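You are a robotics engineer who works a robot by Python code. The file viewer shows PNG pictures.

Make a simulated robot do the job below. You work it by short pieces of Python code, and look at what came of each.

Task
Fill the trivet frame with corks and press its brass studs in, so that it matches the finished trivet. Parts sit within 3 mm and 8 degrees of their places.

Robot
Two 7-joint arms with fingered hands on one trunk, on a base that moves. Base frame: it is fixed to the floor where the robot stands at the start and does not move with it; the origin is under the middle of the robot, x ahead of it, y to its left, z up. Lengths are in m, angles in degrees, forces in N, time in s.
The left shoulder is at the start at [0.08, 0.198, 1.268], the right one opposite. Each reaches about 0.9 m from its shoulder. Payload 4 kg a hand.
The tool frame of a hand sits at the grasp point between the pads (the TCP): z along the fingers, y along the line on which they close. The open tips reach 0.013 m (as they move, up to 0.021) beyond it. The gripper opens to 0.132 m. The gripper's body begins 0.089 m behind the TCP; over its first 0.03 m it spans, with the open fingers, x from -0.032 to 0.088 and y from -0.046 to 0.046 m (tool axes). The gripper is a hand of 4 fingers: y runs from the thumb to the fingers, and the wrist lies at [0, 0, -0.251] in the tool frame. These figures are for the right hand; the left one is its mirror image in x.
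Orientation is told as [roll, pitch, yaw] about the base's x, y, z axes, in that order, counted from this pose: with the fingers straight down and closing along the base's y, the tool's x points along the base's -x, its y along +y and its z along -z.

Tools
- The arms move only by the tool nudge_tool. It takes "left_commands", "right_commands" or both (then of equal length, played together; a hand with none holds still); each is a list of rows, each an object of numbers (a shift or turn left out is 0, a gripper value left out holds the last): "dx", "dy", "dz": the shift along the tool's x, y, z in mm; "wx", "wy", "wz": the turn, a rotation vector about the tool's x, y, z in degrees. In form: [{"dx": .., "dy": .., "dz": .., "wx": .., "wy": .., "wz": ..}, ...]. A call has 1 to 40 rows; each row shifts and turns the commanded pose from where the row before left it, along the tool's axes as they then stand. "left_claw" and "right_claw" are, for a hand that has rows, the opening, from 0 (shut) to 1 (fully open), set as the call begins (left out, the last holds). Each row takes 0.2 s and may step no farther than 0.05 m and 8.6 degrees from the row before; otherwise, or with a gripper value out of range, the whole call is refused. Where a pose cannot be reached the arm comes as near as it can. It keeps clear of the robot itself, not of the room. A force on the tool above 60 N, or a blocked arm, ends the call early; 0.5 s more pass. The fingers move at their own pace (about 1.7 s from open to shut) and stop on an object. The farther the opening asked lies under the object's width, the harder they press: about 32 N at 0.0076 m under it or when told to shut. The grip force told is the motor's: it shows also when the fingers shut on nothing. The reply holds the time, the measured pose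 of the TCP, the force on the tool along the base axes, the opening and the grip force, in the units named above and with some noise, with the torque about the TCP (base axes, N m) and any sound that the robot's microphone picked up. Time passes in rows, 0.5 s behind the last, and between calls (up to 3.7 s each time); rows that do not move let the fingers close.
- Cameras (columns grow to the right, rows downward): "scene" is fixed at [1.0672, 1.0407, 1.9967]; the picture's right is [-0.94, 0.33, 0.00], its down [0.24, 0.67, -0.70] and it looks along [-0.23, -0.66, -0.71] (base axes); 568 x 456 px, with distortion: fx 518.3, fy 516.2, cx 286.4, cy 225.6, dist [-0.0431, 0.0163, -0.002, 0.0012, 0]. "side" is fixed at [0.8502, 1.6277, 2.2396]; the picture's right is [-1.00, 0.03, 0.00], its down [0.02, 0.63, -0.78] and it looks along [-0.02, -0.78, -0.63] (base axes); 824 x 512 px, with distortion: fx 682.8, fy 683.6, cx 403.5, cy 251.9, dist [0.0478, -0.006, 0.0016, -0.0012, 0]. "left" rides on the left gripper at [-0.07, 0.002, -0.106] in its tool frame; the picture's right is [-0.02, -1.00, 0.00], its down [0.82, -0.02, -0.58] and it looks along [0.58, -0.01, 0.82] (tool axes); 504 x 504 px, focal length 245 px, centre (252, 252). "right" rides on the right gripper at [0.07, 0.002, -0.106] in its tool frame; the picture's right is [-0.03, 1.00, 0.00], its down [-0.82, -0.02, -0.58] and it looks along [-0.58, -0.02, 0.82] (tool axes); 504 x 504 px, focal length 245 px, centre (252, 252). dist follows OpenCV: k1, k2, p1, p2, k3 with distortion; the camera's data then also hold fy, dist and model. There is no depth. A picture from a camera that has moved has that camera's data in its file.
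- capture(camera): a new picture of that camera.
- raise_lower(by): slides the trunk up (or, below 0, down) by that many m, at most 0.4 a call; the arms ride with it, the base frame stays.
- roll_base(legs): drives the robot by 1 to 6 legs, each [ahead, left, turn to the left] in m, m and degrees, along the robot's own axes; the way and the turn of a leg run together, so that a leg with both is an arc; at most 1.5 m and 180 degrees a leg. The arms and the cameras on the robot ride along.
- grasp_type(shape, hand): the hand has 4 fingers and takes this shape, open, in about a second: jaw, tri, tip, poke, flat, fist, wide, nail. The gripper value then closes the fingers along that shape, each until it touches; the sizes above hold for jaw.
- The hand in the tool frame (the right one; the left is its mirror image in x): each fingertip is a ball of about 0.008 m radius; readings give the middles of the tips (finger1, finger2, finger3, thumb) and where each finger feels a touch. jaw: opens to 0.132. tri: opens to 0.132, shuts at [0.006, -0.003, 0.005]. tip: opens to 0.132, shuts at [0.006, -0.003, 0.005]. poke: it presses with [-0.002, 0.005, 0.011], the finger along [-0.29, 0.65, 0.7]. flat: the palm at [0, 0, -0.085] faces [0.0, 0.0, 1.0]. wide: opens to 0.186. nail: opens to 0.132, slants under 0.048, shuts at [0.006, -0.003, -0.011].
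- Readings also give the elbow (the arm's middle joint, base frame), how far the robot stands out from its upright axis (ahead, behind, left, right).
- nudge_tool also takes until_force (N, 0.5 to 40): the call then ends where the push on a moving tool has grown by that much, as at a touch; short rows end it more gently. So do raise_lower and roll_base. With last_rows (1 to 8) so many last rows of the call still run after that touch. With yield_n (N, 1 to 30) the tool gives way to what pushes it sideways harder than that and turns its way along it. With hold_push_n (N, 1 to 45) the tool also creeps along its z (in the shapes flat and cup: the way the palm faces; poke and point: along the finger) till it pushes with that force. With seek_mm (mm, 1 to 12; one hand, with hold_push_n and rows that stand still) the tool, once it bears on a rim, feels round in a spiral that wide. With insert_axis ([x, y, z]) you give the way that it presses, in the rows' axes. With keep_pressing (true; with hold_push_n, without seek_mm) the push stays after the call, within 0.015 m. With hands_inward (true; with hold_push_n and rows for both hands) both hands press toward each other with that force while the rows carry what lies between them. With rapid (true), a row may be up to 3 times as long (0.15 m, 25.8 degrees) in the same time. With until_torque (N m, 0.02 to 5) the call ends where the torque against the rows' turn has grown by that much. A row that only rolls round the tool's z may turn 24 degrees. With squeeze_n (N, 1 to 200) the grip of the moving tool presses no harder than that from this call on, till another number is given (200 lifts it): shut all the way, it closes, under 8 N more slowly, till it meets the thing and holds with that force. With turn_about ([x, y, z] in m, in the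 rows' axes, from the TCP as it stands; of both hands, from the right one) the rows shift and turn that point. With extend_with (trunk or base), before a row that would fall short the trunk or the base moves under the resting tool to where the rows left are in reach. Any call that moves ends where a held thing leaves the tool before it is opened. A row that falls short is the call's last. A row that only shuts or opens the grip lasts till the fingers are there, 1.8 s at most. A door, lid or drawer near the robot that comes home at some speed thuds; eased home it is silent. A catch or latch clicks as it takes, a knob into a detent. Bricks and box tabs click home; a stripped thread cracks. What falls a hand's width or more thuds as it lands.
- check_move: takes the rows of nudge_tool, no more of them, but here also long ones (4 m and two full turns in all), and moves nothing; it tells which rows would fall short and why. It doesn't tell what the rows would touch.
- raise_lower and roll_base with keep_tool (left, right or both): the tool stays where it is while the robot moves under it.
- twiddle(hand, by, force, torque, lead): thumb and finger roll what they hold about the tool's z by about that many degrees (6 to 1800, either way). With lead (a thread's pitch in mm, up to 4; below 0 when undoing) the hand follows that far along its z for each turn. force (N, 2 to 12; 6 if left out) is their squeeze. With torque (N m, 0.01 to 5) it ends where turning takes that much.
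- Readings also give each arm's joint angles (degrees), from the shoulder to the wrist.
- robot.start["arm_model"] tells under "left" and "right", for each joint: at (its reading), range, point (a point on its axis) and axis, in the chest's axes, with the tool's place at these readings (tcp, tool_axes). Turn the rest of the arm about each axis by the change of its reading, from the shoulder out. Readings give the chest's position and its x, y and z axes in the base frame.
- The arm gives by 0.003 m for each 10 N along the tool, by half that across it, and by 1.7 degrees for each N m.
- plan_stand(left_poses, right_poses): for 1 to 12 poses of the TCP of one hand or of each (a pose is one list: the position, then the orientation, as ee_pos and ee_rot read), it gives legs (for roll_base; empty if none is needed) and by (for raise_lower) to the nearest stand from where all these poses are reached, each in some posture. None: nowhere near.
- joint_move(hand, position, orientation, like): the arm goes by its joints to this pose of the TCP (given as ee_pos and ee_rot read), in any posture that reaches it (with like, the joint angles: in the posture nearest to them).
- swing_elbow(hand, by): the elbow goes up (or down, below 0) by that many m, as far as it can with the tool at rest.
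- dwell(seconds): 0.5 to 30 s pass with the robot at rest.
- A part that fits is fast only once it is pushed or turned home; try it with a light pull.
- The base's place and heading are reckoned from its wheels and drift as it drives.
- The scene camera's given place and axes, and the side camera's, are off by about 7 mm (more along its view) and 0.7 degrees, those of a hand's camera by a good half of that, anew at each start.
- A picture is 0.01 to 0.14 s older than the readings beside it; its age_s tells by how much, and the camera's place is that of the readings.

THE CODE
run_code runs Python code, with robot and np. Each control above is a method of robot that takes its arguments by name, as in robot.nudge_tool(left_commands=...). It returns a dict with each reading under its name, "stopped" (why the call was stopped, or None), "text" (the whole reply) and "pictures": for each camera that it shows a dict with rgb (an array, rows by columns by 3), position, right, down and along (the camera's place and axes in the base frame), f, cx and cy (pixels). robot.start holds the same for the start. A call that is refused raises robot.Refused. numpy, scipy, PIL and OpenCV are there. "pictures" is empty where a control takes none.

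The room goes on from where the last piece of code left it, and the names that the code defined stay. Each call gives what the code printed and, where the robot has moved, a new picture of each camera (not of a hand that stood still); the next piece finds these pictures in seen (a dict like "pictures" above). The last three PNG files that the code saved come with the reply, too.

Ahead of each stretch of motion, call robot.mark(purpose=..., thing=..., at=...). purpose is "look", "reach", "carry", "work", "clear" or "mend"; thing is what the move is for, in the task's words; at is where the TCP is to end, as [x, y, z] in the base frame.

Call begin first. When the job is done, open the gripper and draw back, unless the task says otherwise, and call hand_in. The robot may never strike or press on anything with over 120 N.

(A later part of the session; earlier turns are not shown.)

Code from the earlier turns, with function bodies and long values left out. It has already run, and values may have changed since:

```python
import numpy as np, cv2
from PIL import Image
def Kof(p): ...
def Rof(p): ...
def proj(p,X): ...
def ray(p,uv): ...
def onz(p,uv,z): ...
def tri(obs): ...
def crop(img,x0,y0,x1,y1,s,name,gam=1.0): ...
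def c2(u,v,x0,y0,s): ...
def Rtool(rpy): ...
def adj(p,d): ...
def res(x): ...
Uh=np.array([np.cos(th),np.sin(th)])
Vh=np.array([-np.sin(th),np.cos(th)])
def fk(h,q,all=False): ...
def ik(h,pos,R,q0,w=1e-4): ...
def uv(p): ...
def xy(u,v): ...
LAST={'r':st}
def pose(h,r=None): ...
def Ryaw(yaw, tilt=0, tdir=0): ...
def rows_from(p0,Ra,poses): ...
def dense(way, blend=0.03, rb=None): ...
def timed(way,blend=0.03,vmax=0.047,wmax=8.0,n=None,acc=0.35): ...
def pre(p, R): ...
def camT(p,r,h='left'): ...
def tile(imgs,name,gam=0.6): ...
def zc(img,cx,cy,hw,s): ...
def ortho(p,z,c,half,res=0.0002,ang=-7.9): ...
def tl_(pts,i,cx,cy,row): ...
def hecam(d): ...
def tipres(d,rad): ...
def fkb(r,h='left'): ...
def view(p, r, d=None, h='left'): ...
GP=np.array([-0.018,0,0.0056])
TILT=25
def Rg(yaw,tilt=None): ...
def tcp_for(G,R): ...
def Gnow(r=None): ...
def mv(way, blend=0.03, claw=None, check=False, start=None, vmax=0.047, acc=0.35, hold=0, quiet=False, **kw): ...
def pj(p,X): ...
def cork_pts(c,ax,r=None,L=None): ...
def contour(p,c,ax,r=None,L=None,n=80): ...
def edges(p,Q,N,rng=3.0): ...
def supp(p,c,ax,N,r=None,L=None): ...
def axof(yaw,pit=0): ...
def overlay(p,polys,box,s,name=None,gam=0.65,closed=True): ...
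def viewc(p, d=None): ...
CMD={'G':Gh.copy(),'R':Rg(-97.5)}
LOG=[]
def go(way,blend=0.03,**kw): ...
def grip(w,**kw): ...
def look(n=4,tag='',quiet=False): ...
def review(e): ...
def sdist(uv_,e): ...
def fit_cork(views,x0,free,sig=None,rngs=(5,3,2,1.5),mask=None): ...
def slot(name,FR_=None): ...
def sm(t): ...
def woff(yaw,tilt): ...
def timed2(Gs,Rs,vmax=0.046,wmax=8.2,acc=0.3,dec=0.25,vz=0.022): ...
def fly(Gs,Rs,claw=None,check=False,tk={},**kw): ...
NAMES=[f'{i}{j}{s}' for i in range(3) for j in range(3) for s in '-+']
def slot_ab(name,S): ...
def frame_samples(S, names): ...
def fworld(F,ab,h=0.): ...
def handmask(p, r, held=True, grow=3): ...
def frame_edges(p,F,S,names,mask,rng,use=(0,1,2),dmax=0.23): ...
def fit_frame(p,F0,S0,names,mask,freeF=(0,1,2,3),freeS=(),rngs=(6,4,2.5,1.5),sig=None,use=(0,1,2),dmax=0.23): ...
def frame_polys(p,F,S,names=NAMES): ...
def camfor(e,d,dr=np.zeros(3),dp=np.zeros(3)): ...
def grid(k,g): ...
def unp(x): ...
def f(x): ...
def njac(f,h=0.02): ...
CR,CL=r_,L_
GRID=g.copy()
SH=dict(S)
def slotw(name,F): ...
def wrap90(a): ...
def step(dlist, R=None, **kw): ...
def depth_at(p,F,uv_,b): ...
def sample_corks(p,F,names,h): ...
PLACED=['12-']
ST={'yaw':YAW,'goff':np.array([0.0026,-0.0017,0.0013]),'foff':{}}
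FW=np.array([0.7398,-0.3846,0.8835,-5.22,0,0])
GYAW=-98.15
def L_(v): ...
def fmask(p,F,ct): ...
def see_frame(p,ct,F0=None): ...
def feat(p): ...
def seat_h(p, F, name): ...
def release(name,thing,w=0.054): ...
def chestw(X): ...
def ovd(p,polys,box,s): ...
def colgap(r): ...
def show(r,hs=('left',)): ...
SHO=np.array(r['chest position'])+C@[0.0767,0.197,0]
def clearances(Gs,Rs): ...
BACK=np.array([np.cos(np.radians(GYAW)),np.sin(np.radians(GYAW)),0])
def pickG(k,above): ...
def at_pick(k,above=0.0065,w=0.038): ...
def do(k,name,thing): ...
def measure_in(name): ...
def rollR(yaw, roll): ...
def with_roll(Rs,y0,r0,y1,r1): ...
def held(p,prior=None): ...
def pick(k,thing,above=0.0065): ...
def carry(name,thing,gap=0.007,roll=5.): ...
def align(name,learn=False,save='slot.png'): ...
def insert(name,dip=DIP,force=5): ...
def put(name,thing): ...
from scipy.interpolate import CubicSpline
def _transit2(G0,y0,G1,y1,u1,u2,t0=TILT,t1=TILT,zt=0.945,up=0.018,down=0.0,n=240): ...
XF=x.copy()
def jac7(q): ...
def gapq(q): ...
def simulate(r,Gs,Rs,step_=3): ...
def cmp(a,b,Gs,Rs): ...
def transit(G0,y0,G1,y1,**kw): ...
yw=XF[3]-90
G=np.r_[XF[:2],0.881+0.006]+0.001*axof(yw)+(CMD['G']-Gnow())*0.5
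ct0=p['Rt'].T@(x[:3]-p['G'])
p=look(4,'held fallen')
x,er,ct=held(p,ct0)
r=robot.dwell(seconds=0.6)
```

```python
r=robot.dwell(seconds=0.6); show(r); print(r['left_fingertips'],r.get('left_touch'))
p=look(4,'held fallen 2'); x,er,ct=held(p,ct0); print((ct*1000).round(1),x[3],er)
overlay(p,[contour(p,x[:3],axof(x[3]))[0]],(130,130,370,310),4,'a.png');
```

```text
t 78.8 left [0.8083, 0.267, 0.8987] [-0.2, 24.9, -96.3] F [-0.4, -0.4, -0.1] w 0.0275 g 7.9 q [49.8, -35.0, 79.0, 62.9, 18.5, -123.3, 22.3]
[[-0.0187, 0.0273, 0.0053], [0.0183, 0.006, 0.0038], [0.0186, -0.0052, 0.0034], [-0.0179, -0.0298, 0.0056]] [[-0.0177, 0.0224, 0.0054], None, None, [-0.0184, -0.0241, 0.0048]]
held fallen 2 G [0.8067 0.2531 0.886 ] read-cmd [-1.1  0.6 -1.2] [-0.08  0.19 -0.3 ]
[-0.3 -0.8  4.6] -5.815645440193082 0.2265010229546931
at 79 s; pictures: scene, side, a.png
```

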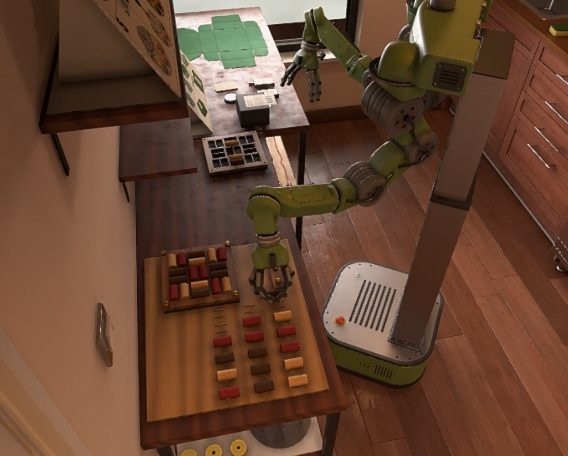

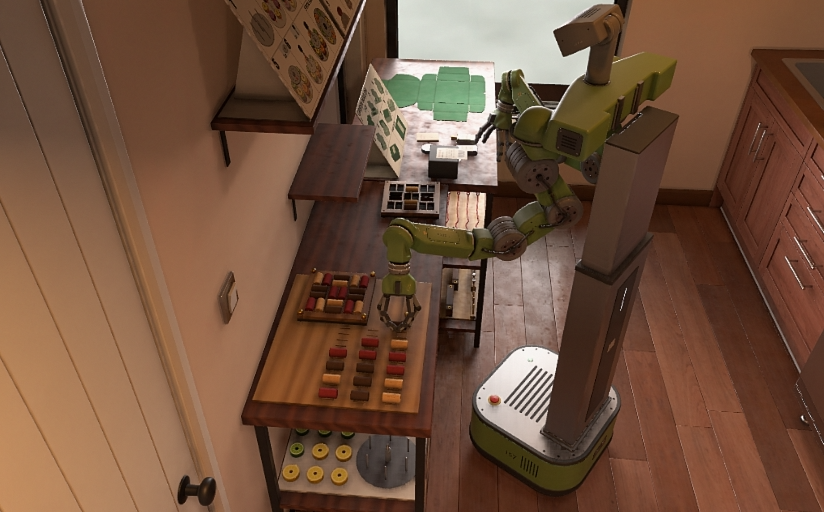

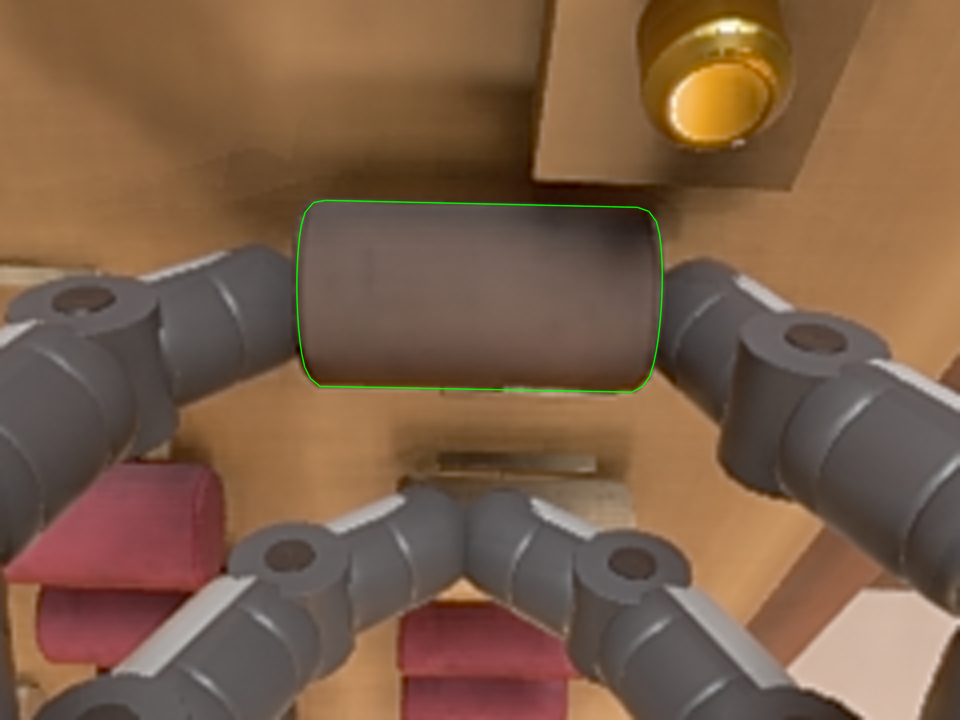

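```python
def transit(G0,y0,G1,y1,**kw):
    best=None; g0=colgap(LAST['r'])
    for u1 in np.arange(0.795,0.88,0.012):
        c=None
        for u2 in np.arange(0.74,0.825,0.006):
            Gs,Rs,ln=_transit2(G0,y0,G1,y1,u1,u2,n=60,**kw); sh,rm=clearances(Gs,Rs)
            if c is None or sh>=0.033: c=(u2,Gs,Rs,sh,ln)
            if sh<0.033: break
        u2,Gs,Rs,sh,ln=c; Q=simulate(LAST['r'],Gs,Rs,2); g=np.array([gapq(q) for q in Q]); gp=g.min()
        sc=np.minimum(g-0.026,0).mean()*3+min(gp-0.026,0)+2*min(sh-0.033,0)-0.05*ln
        if best is None or sc>best[0]: best=(sc,u1,u2,sh,gp,g)
        if gp>=0.026: break
    print('path: via %.3f %.3f shelf gap %.3f column gap %.3f'%best[1:5])
    if best[3]<0.025 or best[4]<min(0.015,g0-0.005): print(best[5].round(3)); raise RuntimeError('tight path')
    return _transit2(G0,y0,G1,y1,best[1],best[2],**kw)[:2]
def pinch(n=10,rows=6):
    r=robot.nudge_tool(left_commands=[{}]*rows,left_claw=0.0,squeeze_n=n); show(r)
    for i in range(3):
        if r['left_gripper_force']>0.7*n: break
        r=robot.dwell(seconds=0.5); show(r)
    return r
def at_pick(k,above=0.006):
    c=grid(k,GRID); p=look(4,'at '+k,quiet=True); x,er=fit_cork([p],[*c,GRID[3],CR,CL,0],[0,1,2,3],sig=[3,3,1.5,1],rngs=(6,4,2,1.5))
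    e=x[:3]+[0,0,above]+0.001*BACK-p['G']; print('pick error mm',(e*1000).round(1),'yaw',round(x[3],1),'fit',round(er,2))
    ST['goff']=ST['goff']+0.4*e*(er<0.45)
    im=overlay(p,[contour(p,x[:3],axof(x[3]))[0]],(150,130,350,270),2)
    if er>0.6 or np.abs(e).max()>0.0035: 
        Image.fromarray(im).save('pick.png'); raise RuntimeError('check the pick')
    ct0=p['Rt'].T@(x[:3]-p['G']); r=pinch(); t=r.get('left_touch')
    if not t or t[0] is None or t[3] is None or r['left_gripper_force']<6: print(t); raise RuntimeError('no grip')
    p=look(4,'held '+k,quiet=True); x,er,ct=held(p,ct0); ST['ct']=ct
    print('in hand',(ct*1000).round(1),'world',((x[:3]-p['G'])*1000).round(1),round(er,2))
def pick(k,thing,above=0.006):
    G=pickG(k,above); robot.mark(purpose='reach',thing=thing,at=L_(tcp_for(G,Rg(GYAW))))
    Gs,Rs=transit(CMD['G'],ST['yaw'],G,GYAW,up=0.016,down=0.02); Rs=with_roll(Rs,ST['yaw'],ST['roll'],GYAW,0)
    fly(Gs,Rs,claw=0.056/0.132); ST['yaw']=GYAW; ST['roll']=0.
    at_pick(k,above)
def put(name,thing):
    carry(name,thing); d=ST['d']
    if not ST['ok'] or np.hypot(d[0],d[1])>0.0045 or abs(ST['dy'])>3 or d[2]<CR+0.003: raise RuntimeError('check the alignment')
    r,d=insert(name)
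    if r['stopped'] or d[2]>0.0088 or abs(ST['pit'])>8.5: raise RuntimeError('check the insertion')
    h,pt=release(name,thing)
    if abs(h-0.9)>1.2 or abs(pt)>2: raise RuntimeError('check the seat')
ST['ct']=ct
put('10-','brown cork')
```

```text
path: via 0.807 0.752 shelf gap 0.036 column gap 0.010
with roll [0.035 0.353]
t 85.5 left [0.7329, -0.4649, 0.9176] [-5.7, 24.8, 82.3] F [-0.6, 0.4, -0.7] w 0.0281 g 8.4 q [-18.8, 22.0, 44.3, 35.3, 38.4, -93.5, -98.5]
frame [ 0.7412 -0.3844  0.8834 -5.1692 -0.0362 -0.0779] 0.41 165 | in hand [-0.2 -0.2  4.4] 0.29 | cork-slot [ 0.8  0.9 17.6] toward low end -0.7 dyaw -0.09
t 87.0 left [0.7307, -0.4656, 0.9092] [-5.8, 24.9, 82.2] F [0.4, -0.2, 4.9] w 0.0282 g 8.1 q [-19.1, 21.9, 43.2, 35.3, 37.7, -91.8, -99.2]
in: cork-slot [-1.7  0.2  8.4] along tool y 1.7 pitch -4.9 fits 0.0 0.2 0
t 89.1 left [0.731, -0.466, 0.9087] [-5.7, 24.8, 82.3] F [1.1, 0.1, -0.8] w 0.0547 g 0.1 q [-19.1, 22.1, 43.1, 35.2, 37.6, -91.9, -99.1]
10- seat height mm 0.3 pitch 0.0 fits 0.0 0.16 0
at 89 s; pictures: scene, left, side, slot.png, seat.png
```

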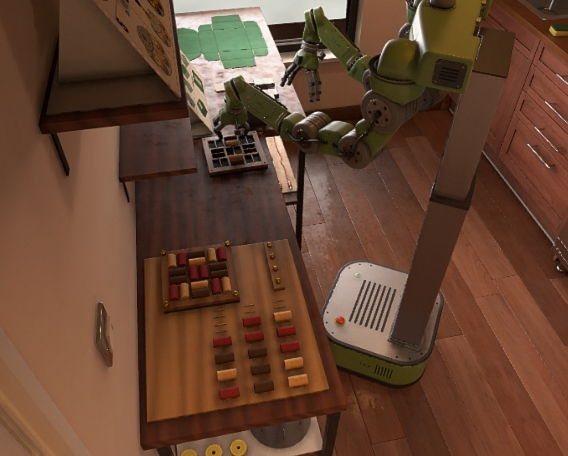

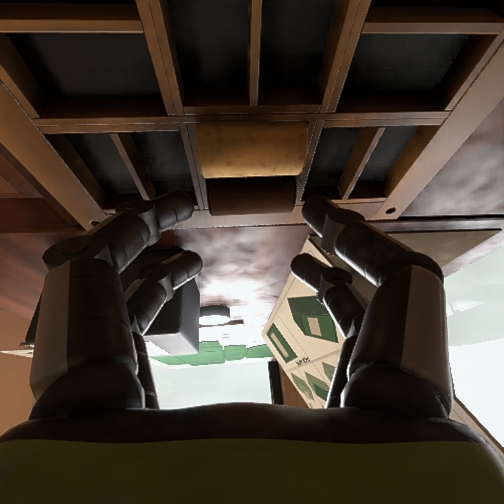

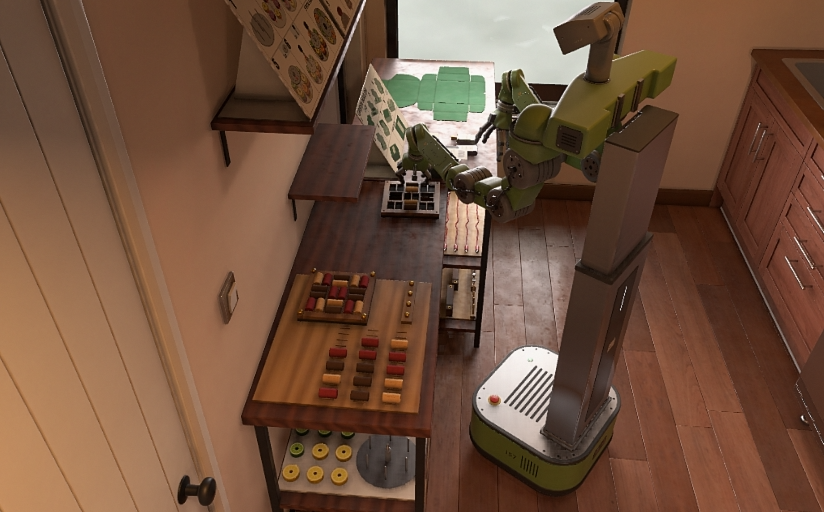

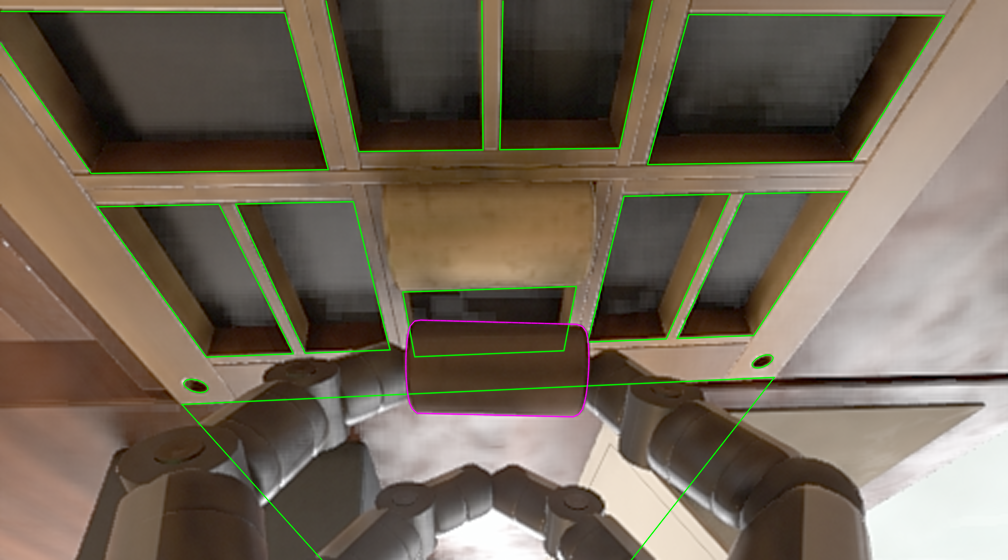

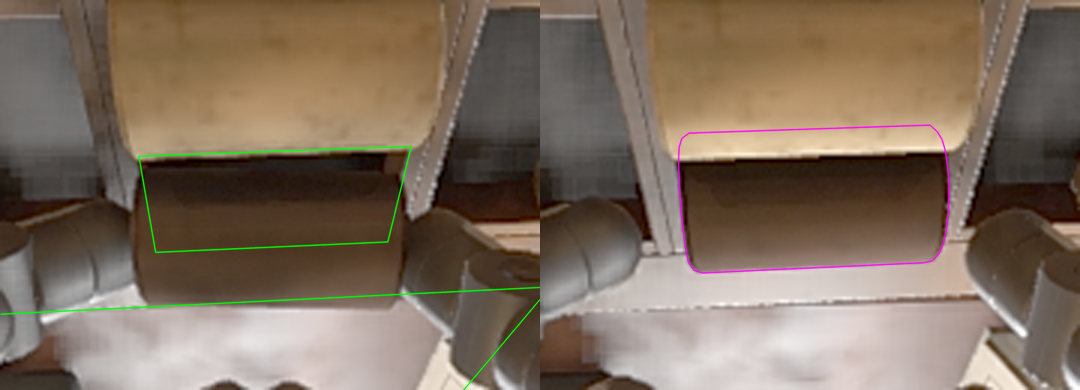

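```python
def fmask(p,F,ct):
    m=handmask(p,LAST['r'],held=None if ct is None else GP+ct,grow=2)
    for nm in PLACED:
        a,b,ha,hb=slot_ab(nm,SH); X=cork_pts(fworld(F,[(a,b)],0.001)[0],axof(F[3]+(90 if hb>ha else 0)),CR+0.0007,CL+0.0022)
        X=X[(X-p['position'])@p['along']>0.015]
        if len(X)>3: cv2.fillConvexPoly(m,cv2.convexHull(np.clip(pj(p,X),-3000,3000).round().astype(np.int32)),1)
    return m
_fp=frame_polys
def frame_polys(p,F,S,names=NAMES):
    out=[]
    for nm in names:
        a,b,ha,hb=slot_ab(nm,S); out.append(fworld(F,[(a-ha,b-hb),(a+ha,b-hb),(a+ha,b+hb),(a-ha,b+hb)]))
    t=np.linspace(0,2*np.pi,20)
    for sa in(-1,1):
        for sb in(-1,1): out.append(fworld(F,np.c_[sa*S['H']+S['rh']*np.cos(t),sb*S['H']+S['rh']*np.sin(t)]))
    O=S['O']; g=np.linspace(-O,O,9)
    for s in(-1,1):
        for i in range(8): out+=[fworld(F,[(s*O,g[i]),(s*O,g[i+1])]),fworld(F,[(g[i],s*O),(g[i+1],s*O)])]
    return [pj(p,X) for X in out if ((X-p['position'])@p['along']).min()>0.02]
p=LOG[-1]['p']; F,er,n=see_frame(p,None); print(F.round(4),er,n,[round(seat_h(p,F,nm)[1],1) for nm in('10-','10+')])
def insert(name,force=5):
    pin=-(pose('left')[1]@ST['ct'])[2]*1000; hf=float(np.clip(12.3-pin,6.3,8.2))
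    dip=[(15.2,-0.5),(12.4,-0.3),(11.0,1.1),(9.8,1.9),((9.8+hf)/2,1.4),(hf,0.8)]
    P_=[ST['d']]+[np.array([0,0,h*1e-3])+ST['low']*c*1e-3 for h,c in dip]
    r=step(np.diff(P_,axis=0),until_force=force); d,pt,p=measure_in(name); return r,d
def put(name,thing):
    carry(name,thing); d=ST['d']
    if not ST['ok'] or np.hypot(d[0],d[1])>0.0045 or abs(ST['dy'])>3 or d[2]<CR+0.003: raise RuntimeError('check the alignment')
    r,d=insert(name)
    if r['stopped'] or d[2]+0.022*abs(np.sin(np.radians(ST['pit'])))>0.0112 or abs(ST['pit'])>8.5: raise RuntimeError('check the insertion')
    h,pt=release(name,thing)
    if abs(h-0.9)>1.2 or abs(pt)>2: raise RuntimeError('check the seat')
# reach of the far slot and the farthest cork, tested before anything is picked up
for G,R in ((slotw('20+',FW)+[0,0,0.012],rollR(-185.3,5)@Rg(-185.3)),(slotw('20+',FW)+[0,0,0.012],rollR(-185.3,-5)@Rg(-185.3)),(pickG('A6',0.006),Rg(GYAW))):
    T=tcp_for(G,R); print(np.linalg.norm((T+R@[0,0,-0.251]-SHO)[:2]).round(3),(T+R@[0,0,-0.251]-SHO)[2].round(3),R[:,1].round(2))
pick('C2','tan cork'); carry('20+','tan cork')
```

```text
[ 0.7416 -0.3845  0.8841 -5.1117 -0.0825 -0.0915] 0.4276860170164658 154 [np.float64(0.5), np.float64(1.5)]
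0.626 -0.182 [-0.09 -0.99 -0.09]
0.59 -0.182 [-0.09 -0.99  0.09]
0.6 -0.189 [ 0.99 -0.14  0.  ]
path: via 0.795 0.764 shelf gap 0.034 column gap 0.022
t 95.9 left [0.8077, 0.34, 0.9003] [0.0, 25.3, -98.0] F [0.6, -0.3, 0.1] w 0.0568 g 0.1 q [61.3, -32.8, 79.8, 57.6, 14.5, -111.8, 5.0]
pick error mm [ 1.1 -0.5  0.5] yaw -8.1 fit 0.21
t 98.2 left [0.8077, 0.34, 0.9005] [0.0, 25.3, -98.0] F [0.1, -0.1, -0.3] w 0.0275 g 1.4 q [61.4, -32.8, 79.8, 57.5, 14.5, -111.9, 5.1]
t 98.7 left [0.8078, 0.34, 0.9005] [0.0, 25.3, -98.0] F [0.0, -0.1, 0.7] w 0.0253 g 10.1 q [61.4, -32.8, 79.8, 57.5, 14.5, -111.9, 5.1]
in hand [-2.2  0.8  4.7] world [ 0.8 -0.1 -5.2] 0.2
path: via 0.855 0.782 shelf gap 0.034 column gap 0.023
with roll [0.03  0.368]
t 104.6 left [0.8211, -0.4468, 0.9202] [5.3, 25.1, 177.1] F [-0.3, -0.4, -0.6] w 0.0251 g 9.5 q [-22.3, 40.5, 33.9, 17.0, 6.5, -88.6, -2.1]
frame [ 0.7428 -0.3849  0.884  -5.2347  0.0974 -0.046 ] 0.29 126 | in hand [-2.6  1.7  8.6] 0.29 | cork-slot [ 1.2 -2.5 14.8] toward low end -2.4 dyaw 0.13
at 105 s; pictures: scene, left, side, slot.png
```

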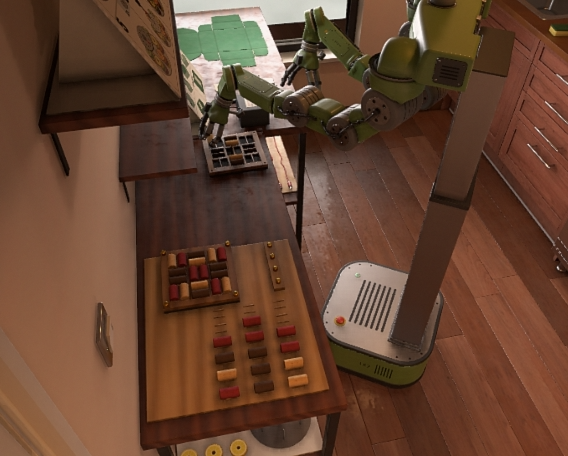

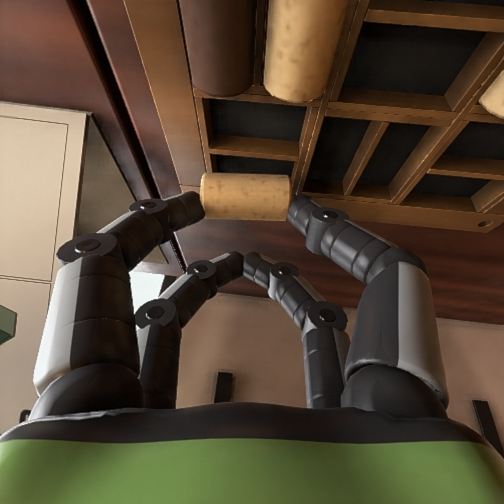

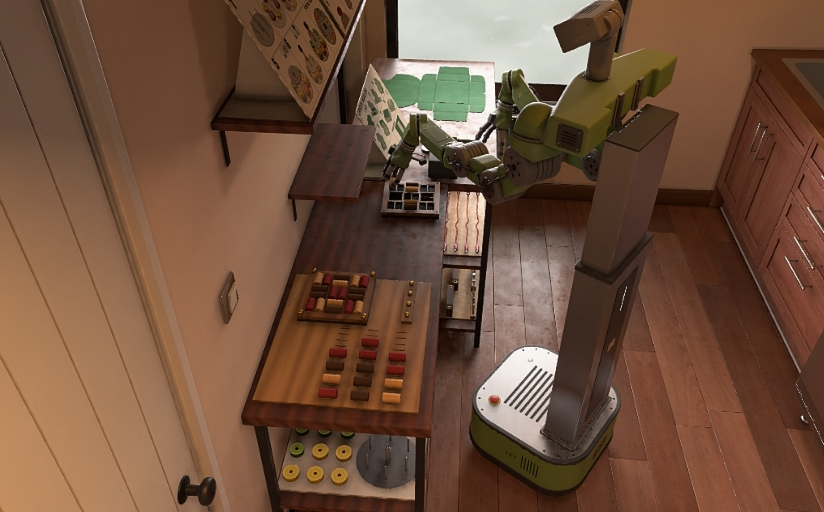

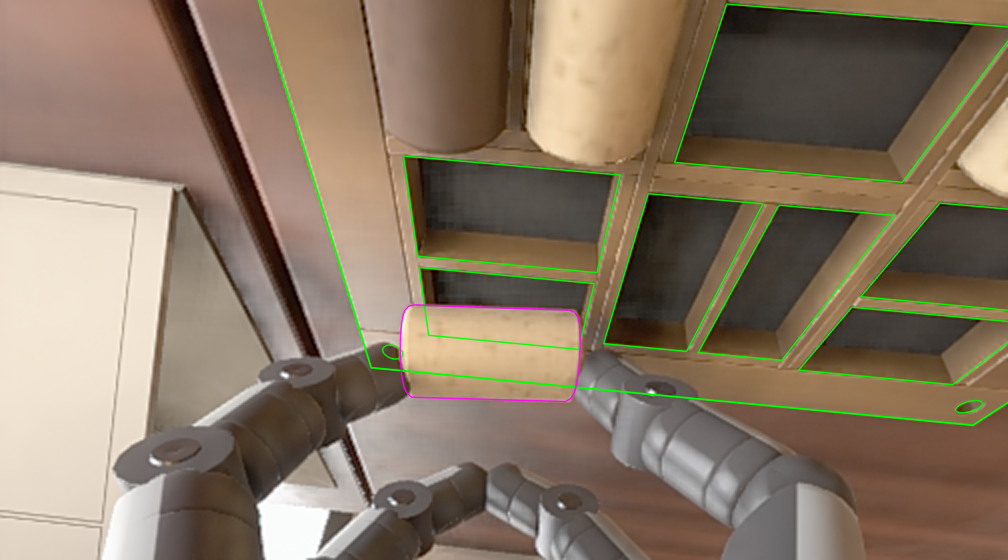

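```python
r,d=insert('20+')
if not r['stopped'] and d[2]+0.022*abs(np.sin(np.radians(ST['pit'])))<0.0112: print(release('20+','tan cork'))
ims=[]
for e in LOG:
    if e['tag'] in('at C2','held C2','over 20+','in 20+'): ims.append(overlay(e['p'],[],(170,160,330,240),4)); print(e['tag'],e['r']['left_fingertips'],e['r'].get('left_touch'))
Image.fromarray(np.vstack(ims)).save('a.png')
```

```text
t 106.1 left [0.8205, -0.4419, 0.9125] [5.3, 25.1, 177.2] F [0.6, -2.9, 1.3] w 0.0249 g 10.1 q [-22.1, 39.0, 34.5, 17.6, 6.3, -88.0, -2.3]
in: cork-slot [1.3 0.5 6.5] along tool y -0.6 pitch 4.6 fits 0.3 0.18 121
t 107.9 left [0.8198, -0.441, 0.9111] [5.3, 25.1, 177.1] F [0.7, -0.2, 0.0] w 0.0535 g 0.1 q [-22.1, 39.0, 34.4, 17.5, 6.2, -88.0, -2.3]
20+ seat height mm 3.2 pitch -6.2 fits 0.3 0.16 111
(np.float64(3.189635377464306), np.float64(-6.215041092350955))
at C2 [[-0.0175, 0.0361, 0.0049], [0.018, 0.0362, 0.0044], [0.0174, -0.0363, 0.0053], [-0.0185, -0.0363, 0.0041]] None
held C2 [[-0.0173, 0.0292, 0.0046], [0.0185, 0.0077, 0.0046], [0.0174, -0.0046, 0.0048], [-0.0181, -0.0265, 0.0047]] [[-0.0184, 0.0229, 0.0047], None, None, [-0.0175, -0.0224, 0.0053]]
over 20+ [[-0.0173, 0.0292, 0.0046], [0.0185, 0.0077, 0.0046], [0.0174, -0.0046, 0.0048], [-0.0181, -0.0265, 0.0047]] [[-0.0185, 0.0234, 0.0048], None, None, [-0.0185, -0.0216, 0.0053]]
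in 20+ [[-0.0173, 0.0292, 0.0046], [0.0185, 0.0077, 0.0046], [0.0174, -0.0046, 0.0048], [-0.0186, -0.0258, 0.0056]] [[-0.0178, 0.0236, 0.005], None, None, [-0.0178, -0.0199, 0.005]]
at 108 s; pictures: scene, left, side, seat.png, a.png
```

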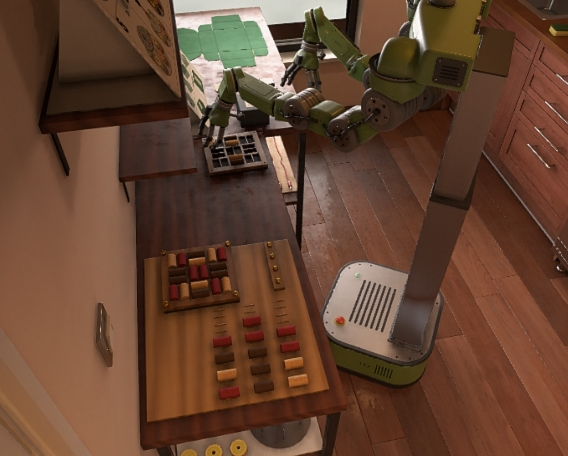

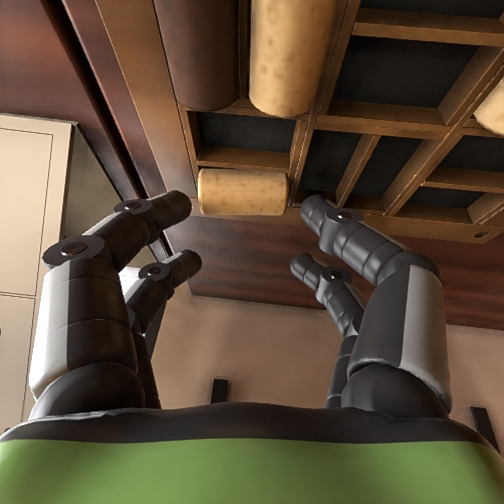

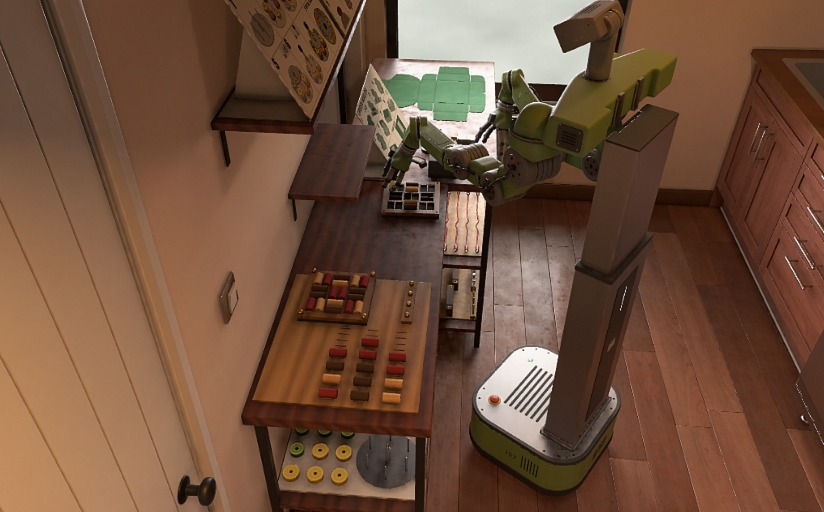

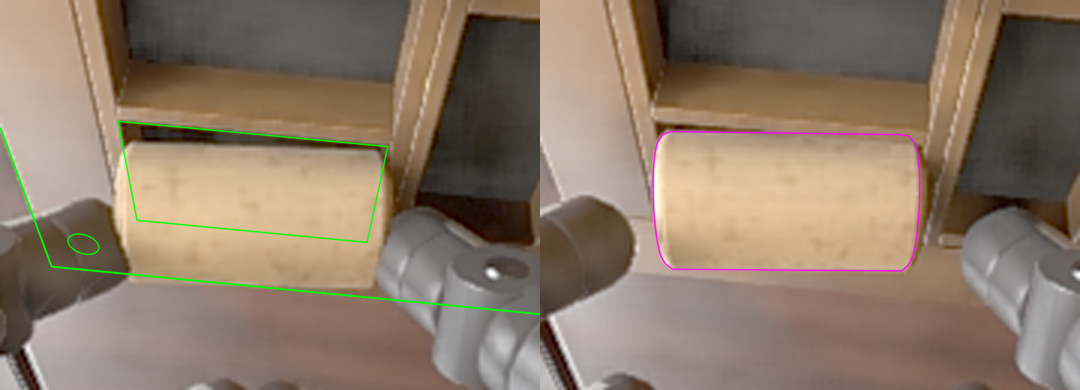

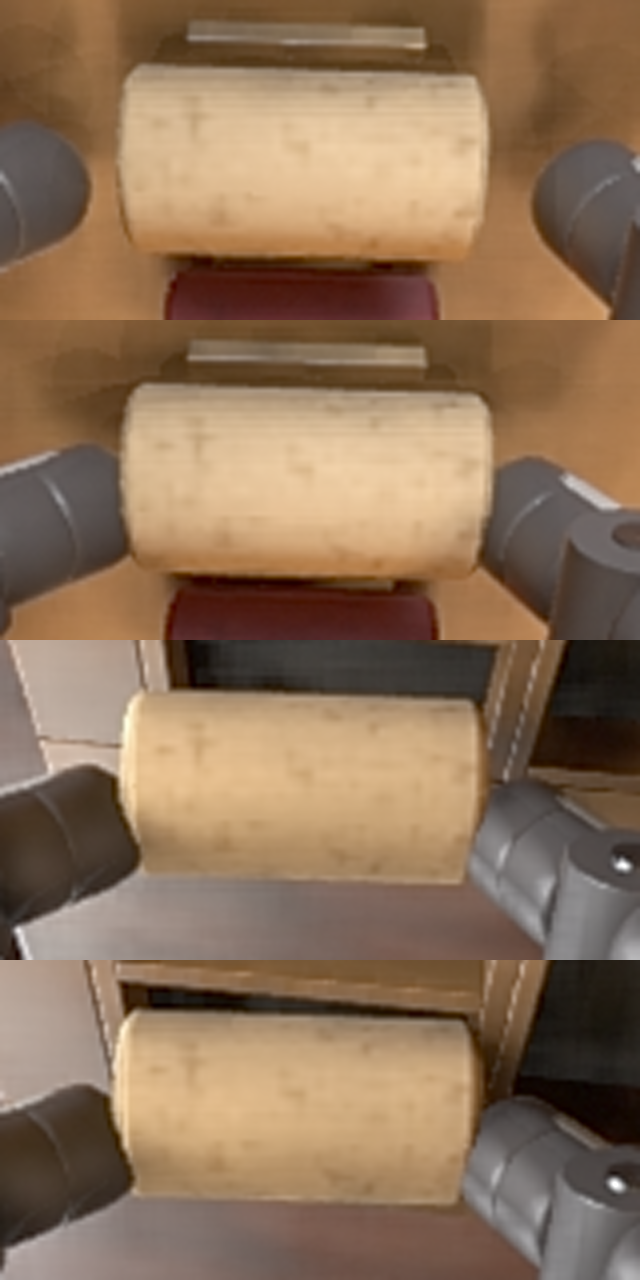

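```python
def press_end(name,hi_sign,force=6):
    # hi_sign: side (along the tool's y) of the high end
    p=LOG[-1]['p']; F,er,n=see_frame(p,None,ST['F']); Sw=slotw(name,F); r=LAST['r']; T,R=pose('left')
    ty=abs(np.array(r['left_fingertips'])[[0,3],1]).mean(); tip=T+R@np.array([-0.018,hi_sign*ty,0.0052])
    e=R[:,1]*hi_sign; e[2]=0; e/=np.linalg.norm(e); goal=Sw+0.014*e+[0,0,0.013+0.0078]
    up=max(Sw[2]+0.028-tip[2],0.002); d=goal-tip; hz=np.r_[d[:2],0]; dn=d[2]-up-0.003
    print('tip to goal',(d*1000).round(1),'lift',round(up*1000,1))
    robot.mark(purpose='work',thing='cork: press it home',at=L_(T+d))
    r=step([[0,0,up*0.8],hz*0.25+[0,0,up*0.2],hz*0.5,hz*0.25]); 
    r=step([[0,0,dn/4]]*4,until_force=force); print(r.get('left_touch'))
    p=look(4,'pressed '+name,quiet=True); F,er,n=see_frame(p,None,F); ST['F']=F
    m=handmask(p,r,held=None,grow=0); a,b,ha,hb=slot_ab(name,SH); Sw=slotw(name,F)
    def mk(Q,N): qi=np.clip(Q.round().astype(int),0,503); return (N[:,1]>-0.2)&(m[qi[:,1],qi[:,0]]==0)
    print('tip above the frame top mm',round(((pose('left')[0]+pose('left')[1]@np.array(r['left_fingertips'][0 if hi_sign>0 else 3]))[2]-Sw[2])*1000-7.8,1))
    Q=contour(p,Sw+[0,0,0.001],axof(F[3]+(90 if hb>ha else 0)))[0]; c=Q.mean(0)
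    overlay(p,[(Q,(255,0,255))],(c[0]-90,c[1]-60,c[0]+90,c[1]+60),5,'press.png',gam=0.55)
press_end('20+',+1)
```

```text
tip to goal [ 2.3 16.7  2.6] lift 9.8
t 109.2 left [0.8207, -0.4253, 0.92] [5.3, 25.1, 177.2] F [0.1, 0.4, 0.1] w 0.0534 g 0.1 q [-21.2, 32.4, 40.7, 21.8, 8.6, -92.5, -2.7]
t 110.7 STOPPED stopped in row 4 (left hand): the force on the tool changed by as much as was asked; the commanded pose now lies on the row's line, as far along as the tool got left [0.8228, -0.4264, 0.9158] [5.6, 25.1, 177.3] F [-0.4, 1.2, 1.0] w 0.0533 g 0.0 q [-21.2, 32.6, 40.0, 21.7, 8.2, -91.4, -2.9]
[[-0.0232, 0.036, 0.0149], None, None, None]
tip above the frame top mm 15.6
at 111 s; pictures: scene, left, side, press.png
```

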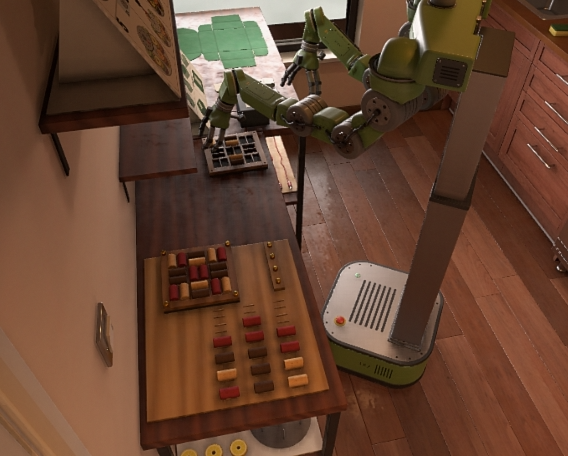

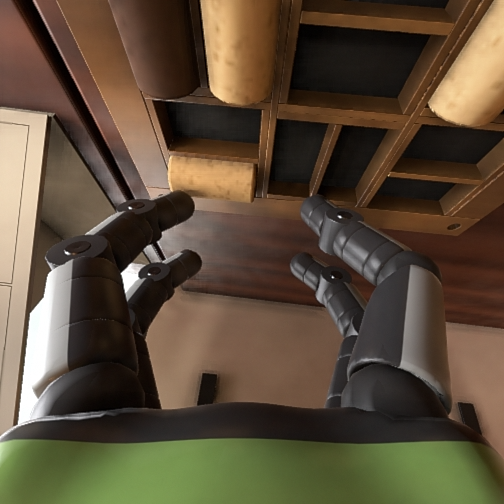

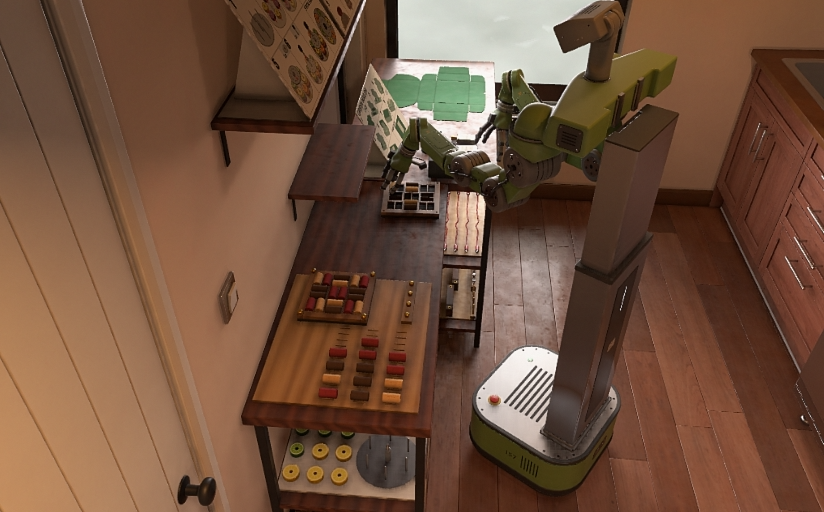

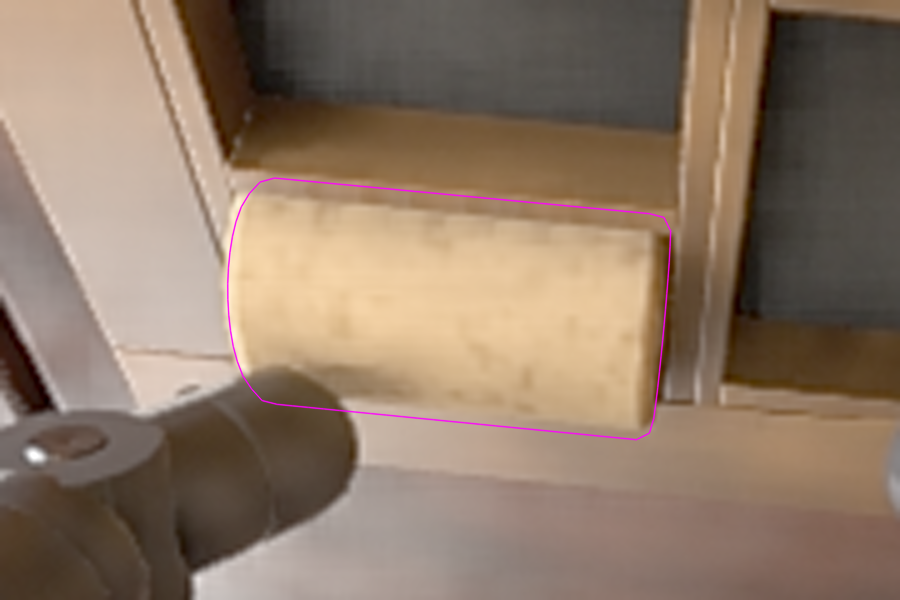

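```python
def seat_h(p,F,name,r=None):
    a,b,ha,hb=slot_ab(name,SH); Sw=slotw(name,F); yaw=F[3]+(90 if hb>ha else 0); m=handmask(p,r or LAST['r'],held=None,grow=0)
    def mk(Q,N): qi=np.clip(Q.round().astype(int),0,503); return (N[:,1]>-0.2)&(m[qi[:,1],qi[:,0]]==0)
    xc,er=fit_cork([p],[*(Sw+[0,0,0.002]),yaw,CR,CL,0],[0,1,2,6],sig=[0.3,0.3,4,5],rngs=(5,3,2,1.5),mask=mk)
    return xc,(xc[2]-Sw[2])*1000,er
xc,h,er=seat_h(LOG[-1]['p'],ST['F'],'20+'); print('20+ seat',round(h,1),round(xc[6],1),er)
def pinch(n=8,rows=8):
    r=robot.nudge_tool(left_commands=[{}]*rows,left_claw=0.0,squeeze_n=n); show(r)
    for i in range(3):
        if r['left_gripper_force']>0.7*n: break
        r=robot.dwell(seconds=0.5); show(r)
    return r
def steps(poses,**kw):
    rows=rows_from(tcp_for(CMD['G'],CMD['R']),CMD['R'],[(tcp_for(G,R),R) for G,R in poses]); g0=Gnow()
    c=robot.check_move(left_commands=rows)['text'].split('\n')[0]
    if not c.startswith('every row'): print(c); raise RuntimeError('not in reach')
    r=robot.nudge_tool(left_commands=rows,**kw); show(r)
    if r['stopped']: CMD['G']=CMD['G']+(Gnow()-g0); CMD['R']=pose('left')[1]
    else: CMD['G'],CMD['R']=poses[-1]
    return r
def insert(name,force=6,hf=None):
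    ct=ST['ct']; pin=-(pose('left')[1]@ct)[2]*1000; hf=hf or float(np.clip(10.3-pin,4.0,7.0)); ro=ST['roll']
    t=LAST['r'].get('left_touch'); d=ST['d'].copy()
    if t and t[0] and t[3]: d+=pose('left')[1][:,1]*0.35*np.clip((t[0][1]+t[3][1])/2-ct[1],-0.0015,0.0015)
    dip=[(15.2,-0.5,1),(12.4,-0.3,1),(11.0,1.0,1),(9.8,1.7,0.9),((9.8+hf)/2,1.0,0.45),(hf,0.2,0)]
    S0=CMD['G']+CMD['R']@ct-d; poses=[]
    for h,c,k in dip:
        R=rollR(ST['yaw'],ro*k)@Rg(ST['yaw']); poses.append((S0+[0,0,h*1e-3]+ST['low']*c*1e-3-R@ct,R))
    r=steps(poses,until_force=force)
    if not r['stopped']: ST['roll']=0.
    d,pt,p=measure_in(name); return r,d
def pick(k,thing,above=0.005):
    G=pickG(k,above); robot.mark(purpose='reach',thing=thing,at=L_(tcp_for(G,Rg(GYAW))))
    Gs,Rs=transit(CMD['G'],ST['yaw'],G,GYAW,up=0.016,down=0.02); Rs=with_roll(Rs,ST['yaw'],ST['roll'],GYAW,0)
    fly(Gs,Rs,claw=0.056/0.132); ST['yaw']=GYAW; ST['roll']=0.
    at_pick(k,above)
def at_pick(k,above=0.005):
    c=grid(k,GRID); p=look(4,'at '+k,quiet=True); x,er=fit_cork([p],[*c,GRID[3],CR,CL,0],[0,1,2,3],sig=[3,3,1.5,1],rngs=(6,4,2,1.5))
    e=x[:3]+[0,0,above]+0.001*BACK-p['G']; print('pick error mm',(e*1000).round(1),'yaw',round(x[3],1),'fit',round(er,2))
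    ST['goff']=ST['goff']+0.4*e*(er<0.45)
    if er>0.6 or np.abs(e).max()>0.0035: 
        overlay(p,[contour(p,x[:3],axof(x[3]))[0]],(150,130,350,270),4,'pick.png'); raise RuntimeError('check the pick')
    ct0=p['Rt'].T@(x[:3]-p['G']); r=pinch(); t=r.get('left_touch')
    if not t or t[0] is None or t[3] is None or r['left_gripper_force']<5: print(t); raise RuntimeError('no grip')
    p=look(4,'held '+k,quiet=True); x,er,ct=held(p,ct0); ST['ct']=ct
    print('in hand',(ct*1000).round(1),'world',((x[:3]-p['G'])*1000).round(1),round(er,2))
assert abs(h-0.9)<1.3 and abs(xc[6])<2
ST['foff'][-185]=ST['foff'][-185]-0.35*np.array([-0.0012,0.001,0.0042])*[0,1,1]
do('B2','20-','red cork')
```

```text
20+ seat 0.4 0.8 0.26432438271960734
path: via 0.843 0.782 shelf gap 0.035 column gap 0.014
[0.167 0.167 0.158 0.142 0.127 0.112 0.099 0.086 0.074 0.062 0.052 0.042
 0.033 0.025 0.018 0.014 0.014 0.016 0.018 0.021 0.025 0.029 0.032 0.035
 0.038 0.039 0.04  0.039 0.041 0.043 0.047 0.051 0.051]
Traceback (most recent call last):
  File "code57", line 50, in <module>
    do('B2','20-','red cork')
    ~~^^^^^^^^^^^^^^^^^^^^^^^
  File "code42", line 30, in do
    def do(k,name,thing): pick(k,thing); put(name,thing)
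                          ~~~~^^^^^^^^^
  File "code57", line 35, in pick
    Gs,Rs=transit(CMD['G'],ST['yaw'],G,GYAW,up=0.016,down=0.02); Rs=with_roll(Rs,ST['yaw'],ST['roll'],GYAW,0)
          ~~~~~~~^^^^^^^^^^^^^^^^^^^^^^^^^^^^^^^^^^^^^^^^^^^^^^
  File "code53", line 15, in transit
    if best[3]<0.025 or best[4]<min(0.015,g0-0.005): print(best[5].round(3)); raise RuntimeError('tight path')
                                                                              ^^^^^^^^^^^^^^^^^^^^^^^^^^^^^^^^
RuntimeError: tight path
at 111 s; pictures: none, as the robot has not moved
```

```python
def _transit2(G0,y0,G1,y1,u1,u2,gam=1.,t0=TILT,t1=TILT,zt=0.945,up=0.018,down=0.0,n=240):
    s=np.linspace(0,1,n); out=uv(G0)[1]>uv(G1)[1]; sg=s if out else 1-s
    g=sg**gam if gam>=1 else 1-(1-sg)**(1/gam); g=0.15*sg+0.85*g; g=g if out else 1-g
    yaw=y0+(y1-y0)*g; tl=t0+(t1-t0)*s
    A=uv(G0+woff(y0,t0)); B=uv(G1+woff(y1,t1)); K=sorted([tuple(A[::-1]),tuple(B[::-1]),(0.15,u1),(-0.01,u2)]); cs=CubicSpline([k[0] for k in K],[k[1] for k in K],bc_type='natural')
    v=A[1]+(B[1]-A[1])*s; Wp=cs(v)[:,None]*Uh+v[:,None]*Vh
    Rs=[Rg(y,t) for y,t in zip(yaw,tl)]; w0=np.array([0,0,-0.251])-GP
    Gs=np.array([np.r_[w-(R@w0)[:2],0] for w,R in zip(Wp,Rs)])
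    L=np.r_[0,np.cumsum(np.linalg.norm(np.diff(Gs,axis=0),axis=1))]; za,zb=G0[2]+up,G1[2]+down
    q=lambda d,l: np.sqrt(1-(1-np.clip(d/l,0,1))**2)
    Gs[:,2]=zt-(zt-za)*(1-q(L,0.05))-(zt-zb)*(1-q(L[-1]-L,0.06)); Gs=list(Gs)
    if up>0: Gs=[np.array(G0,float)]+Gs; Rs=[Rs[0]]+Rs
    if down>0: Gs=Gs+[np.array(G1,float)]; Rs=Rs+[Rs[-1]]
    return np.array(Gs),np.array(Rs),np.linalg.norm(np.diff(Wp,axis=0),axis=1).sum()
def transit(G0,y0,G1,y1,**kw):
    best=None; g0=colgap(LAST['r'])
    for gam in (1,1.6,2.4,0.6,0.42):
      for u1 in (0.80,0.82,0.84):
        c=None
        for u2 in np.arange(min(u1,0.815),0.74,-0.007):
            Gs,Rs,ln=_transit2(G0,y0,G1,y1,u1,u2,gam,n=60,**kw); sh,rm=clearances(Gs,Rs); c=(u2,Gs,Rs,sh,ln)
            if sh>=0.033: break
        u2,Gs,Rs,sh,ln=c; g=np.array([gapq(q) for q in simulate(LAST['r'],Gs,Rs,3)]); gp=g.min(); nr=len(timed2(Gs,Rs))
        sc=np.minimum(g-0.028,0).mean()*3+min(gp-0.028,0)+2*min(sh-0.033,0)-0.03*ln-0.0012*nr
        if best is None or sc>best[0]: best=(sc,u1,u2,gam,sh,gp,nr,g)
    print('path: via %.3f %.3f turn %.1f shelf gap %.3f column gap %.3f rows %d'%best[1:7])
    if best[4]<0.025 or best[5]<min(0.015,g0-0.005): print(best[7].round(3)); raise RuntimeError('tight path')
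    return _transit2(G0,y0,G1,y1,*best[1:4],**kw)[:2]
do('B2','20-','red cork')
```

```text
path: via 0.840 0.801 turn 2.4 shelf gap 0.038 column gap 0.020 rows 24
t 116.6 left [0.8867, 0.328, 0.8989] [0.0, 25.2, -98.1] F [1.0, -0.7, 0.3] w 0.0553 g 0.1 q [56.4, -13.3, 75.2, 40.0, 13.2, -111.2, 10.1]
pick error mm [ 1.7 -1.4  0.3] yaw -8.0 fit 0.25
t 119.3 left [0.8869, 0.328, 0.8991] [0.0, 25.2, -98.1] F [-1.0, 0.0, 0.5] w 0.0269 g 7.7 q [56.4, -13.2, 75.2, 40.0, 13.2, -111.2, 10.1]
in hand [-2.2  0.1  4.1] world [ 0.  -0.3 -4.6] 0.2
path: via 0.840 0.808 turn 2.4 shelf gap 0.034 column gap 0.037 rows 24
with roll [0.034 0.403]
t 125.2 left [0.7899, -0.4409, 0.915] [5.4, 24.7, 177.3] F [-0.7, 0.3, -0.1] w 0.0256 g 8.0 q [-24.6, 33.1, 41.7, 18.2, 7.5, -91.9, 1.0]
frame [ 0.7417 -0.3847  0.8824 -5.088  -0.0583  0.0521] 0.26 117 | in hand [-1.8  0.9  5.5] 0.21 | cork-slot [-1.9  1.6 14.4] toward low end 1.4 dyaw -0.54
Traceback (most recent call last):
  File "code58", line 30, in <module>
    do('B2','20-','red cork')
    ~~^^^^^^^^^^^^^^^^^^^^^^^
  File "code42", line 30, in do
    def do(k,name,thing): pick(k,thing); put(name,thing)
                                         ~~~^^^^^^^^^^^^
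  File "code54", line 29, in put
    if not ST['ok'] or np.hypot(d[0],d[1])>0.0045 or abs(ST['dy'])>3 or d[2]<CR+0.003: raise RuntimeError('check the alignment')
                                                                                       ^^^^^^^^^^^^^^^^^^^^^^^^^^^^^^^^^^^^^^^^^
RuntimeError: check the alignment
at 125 s; pictures: scene, left, side, slot.png
```

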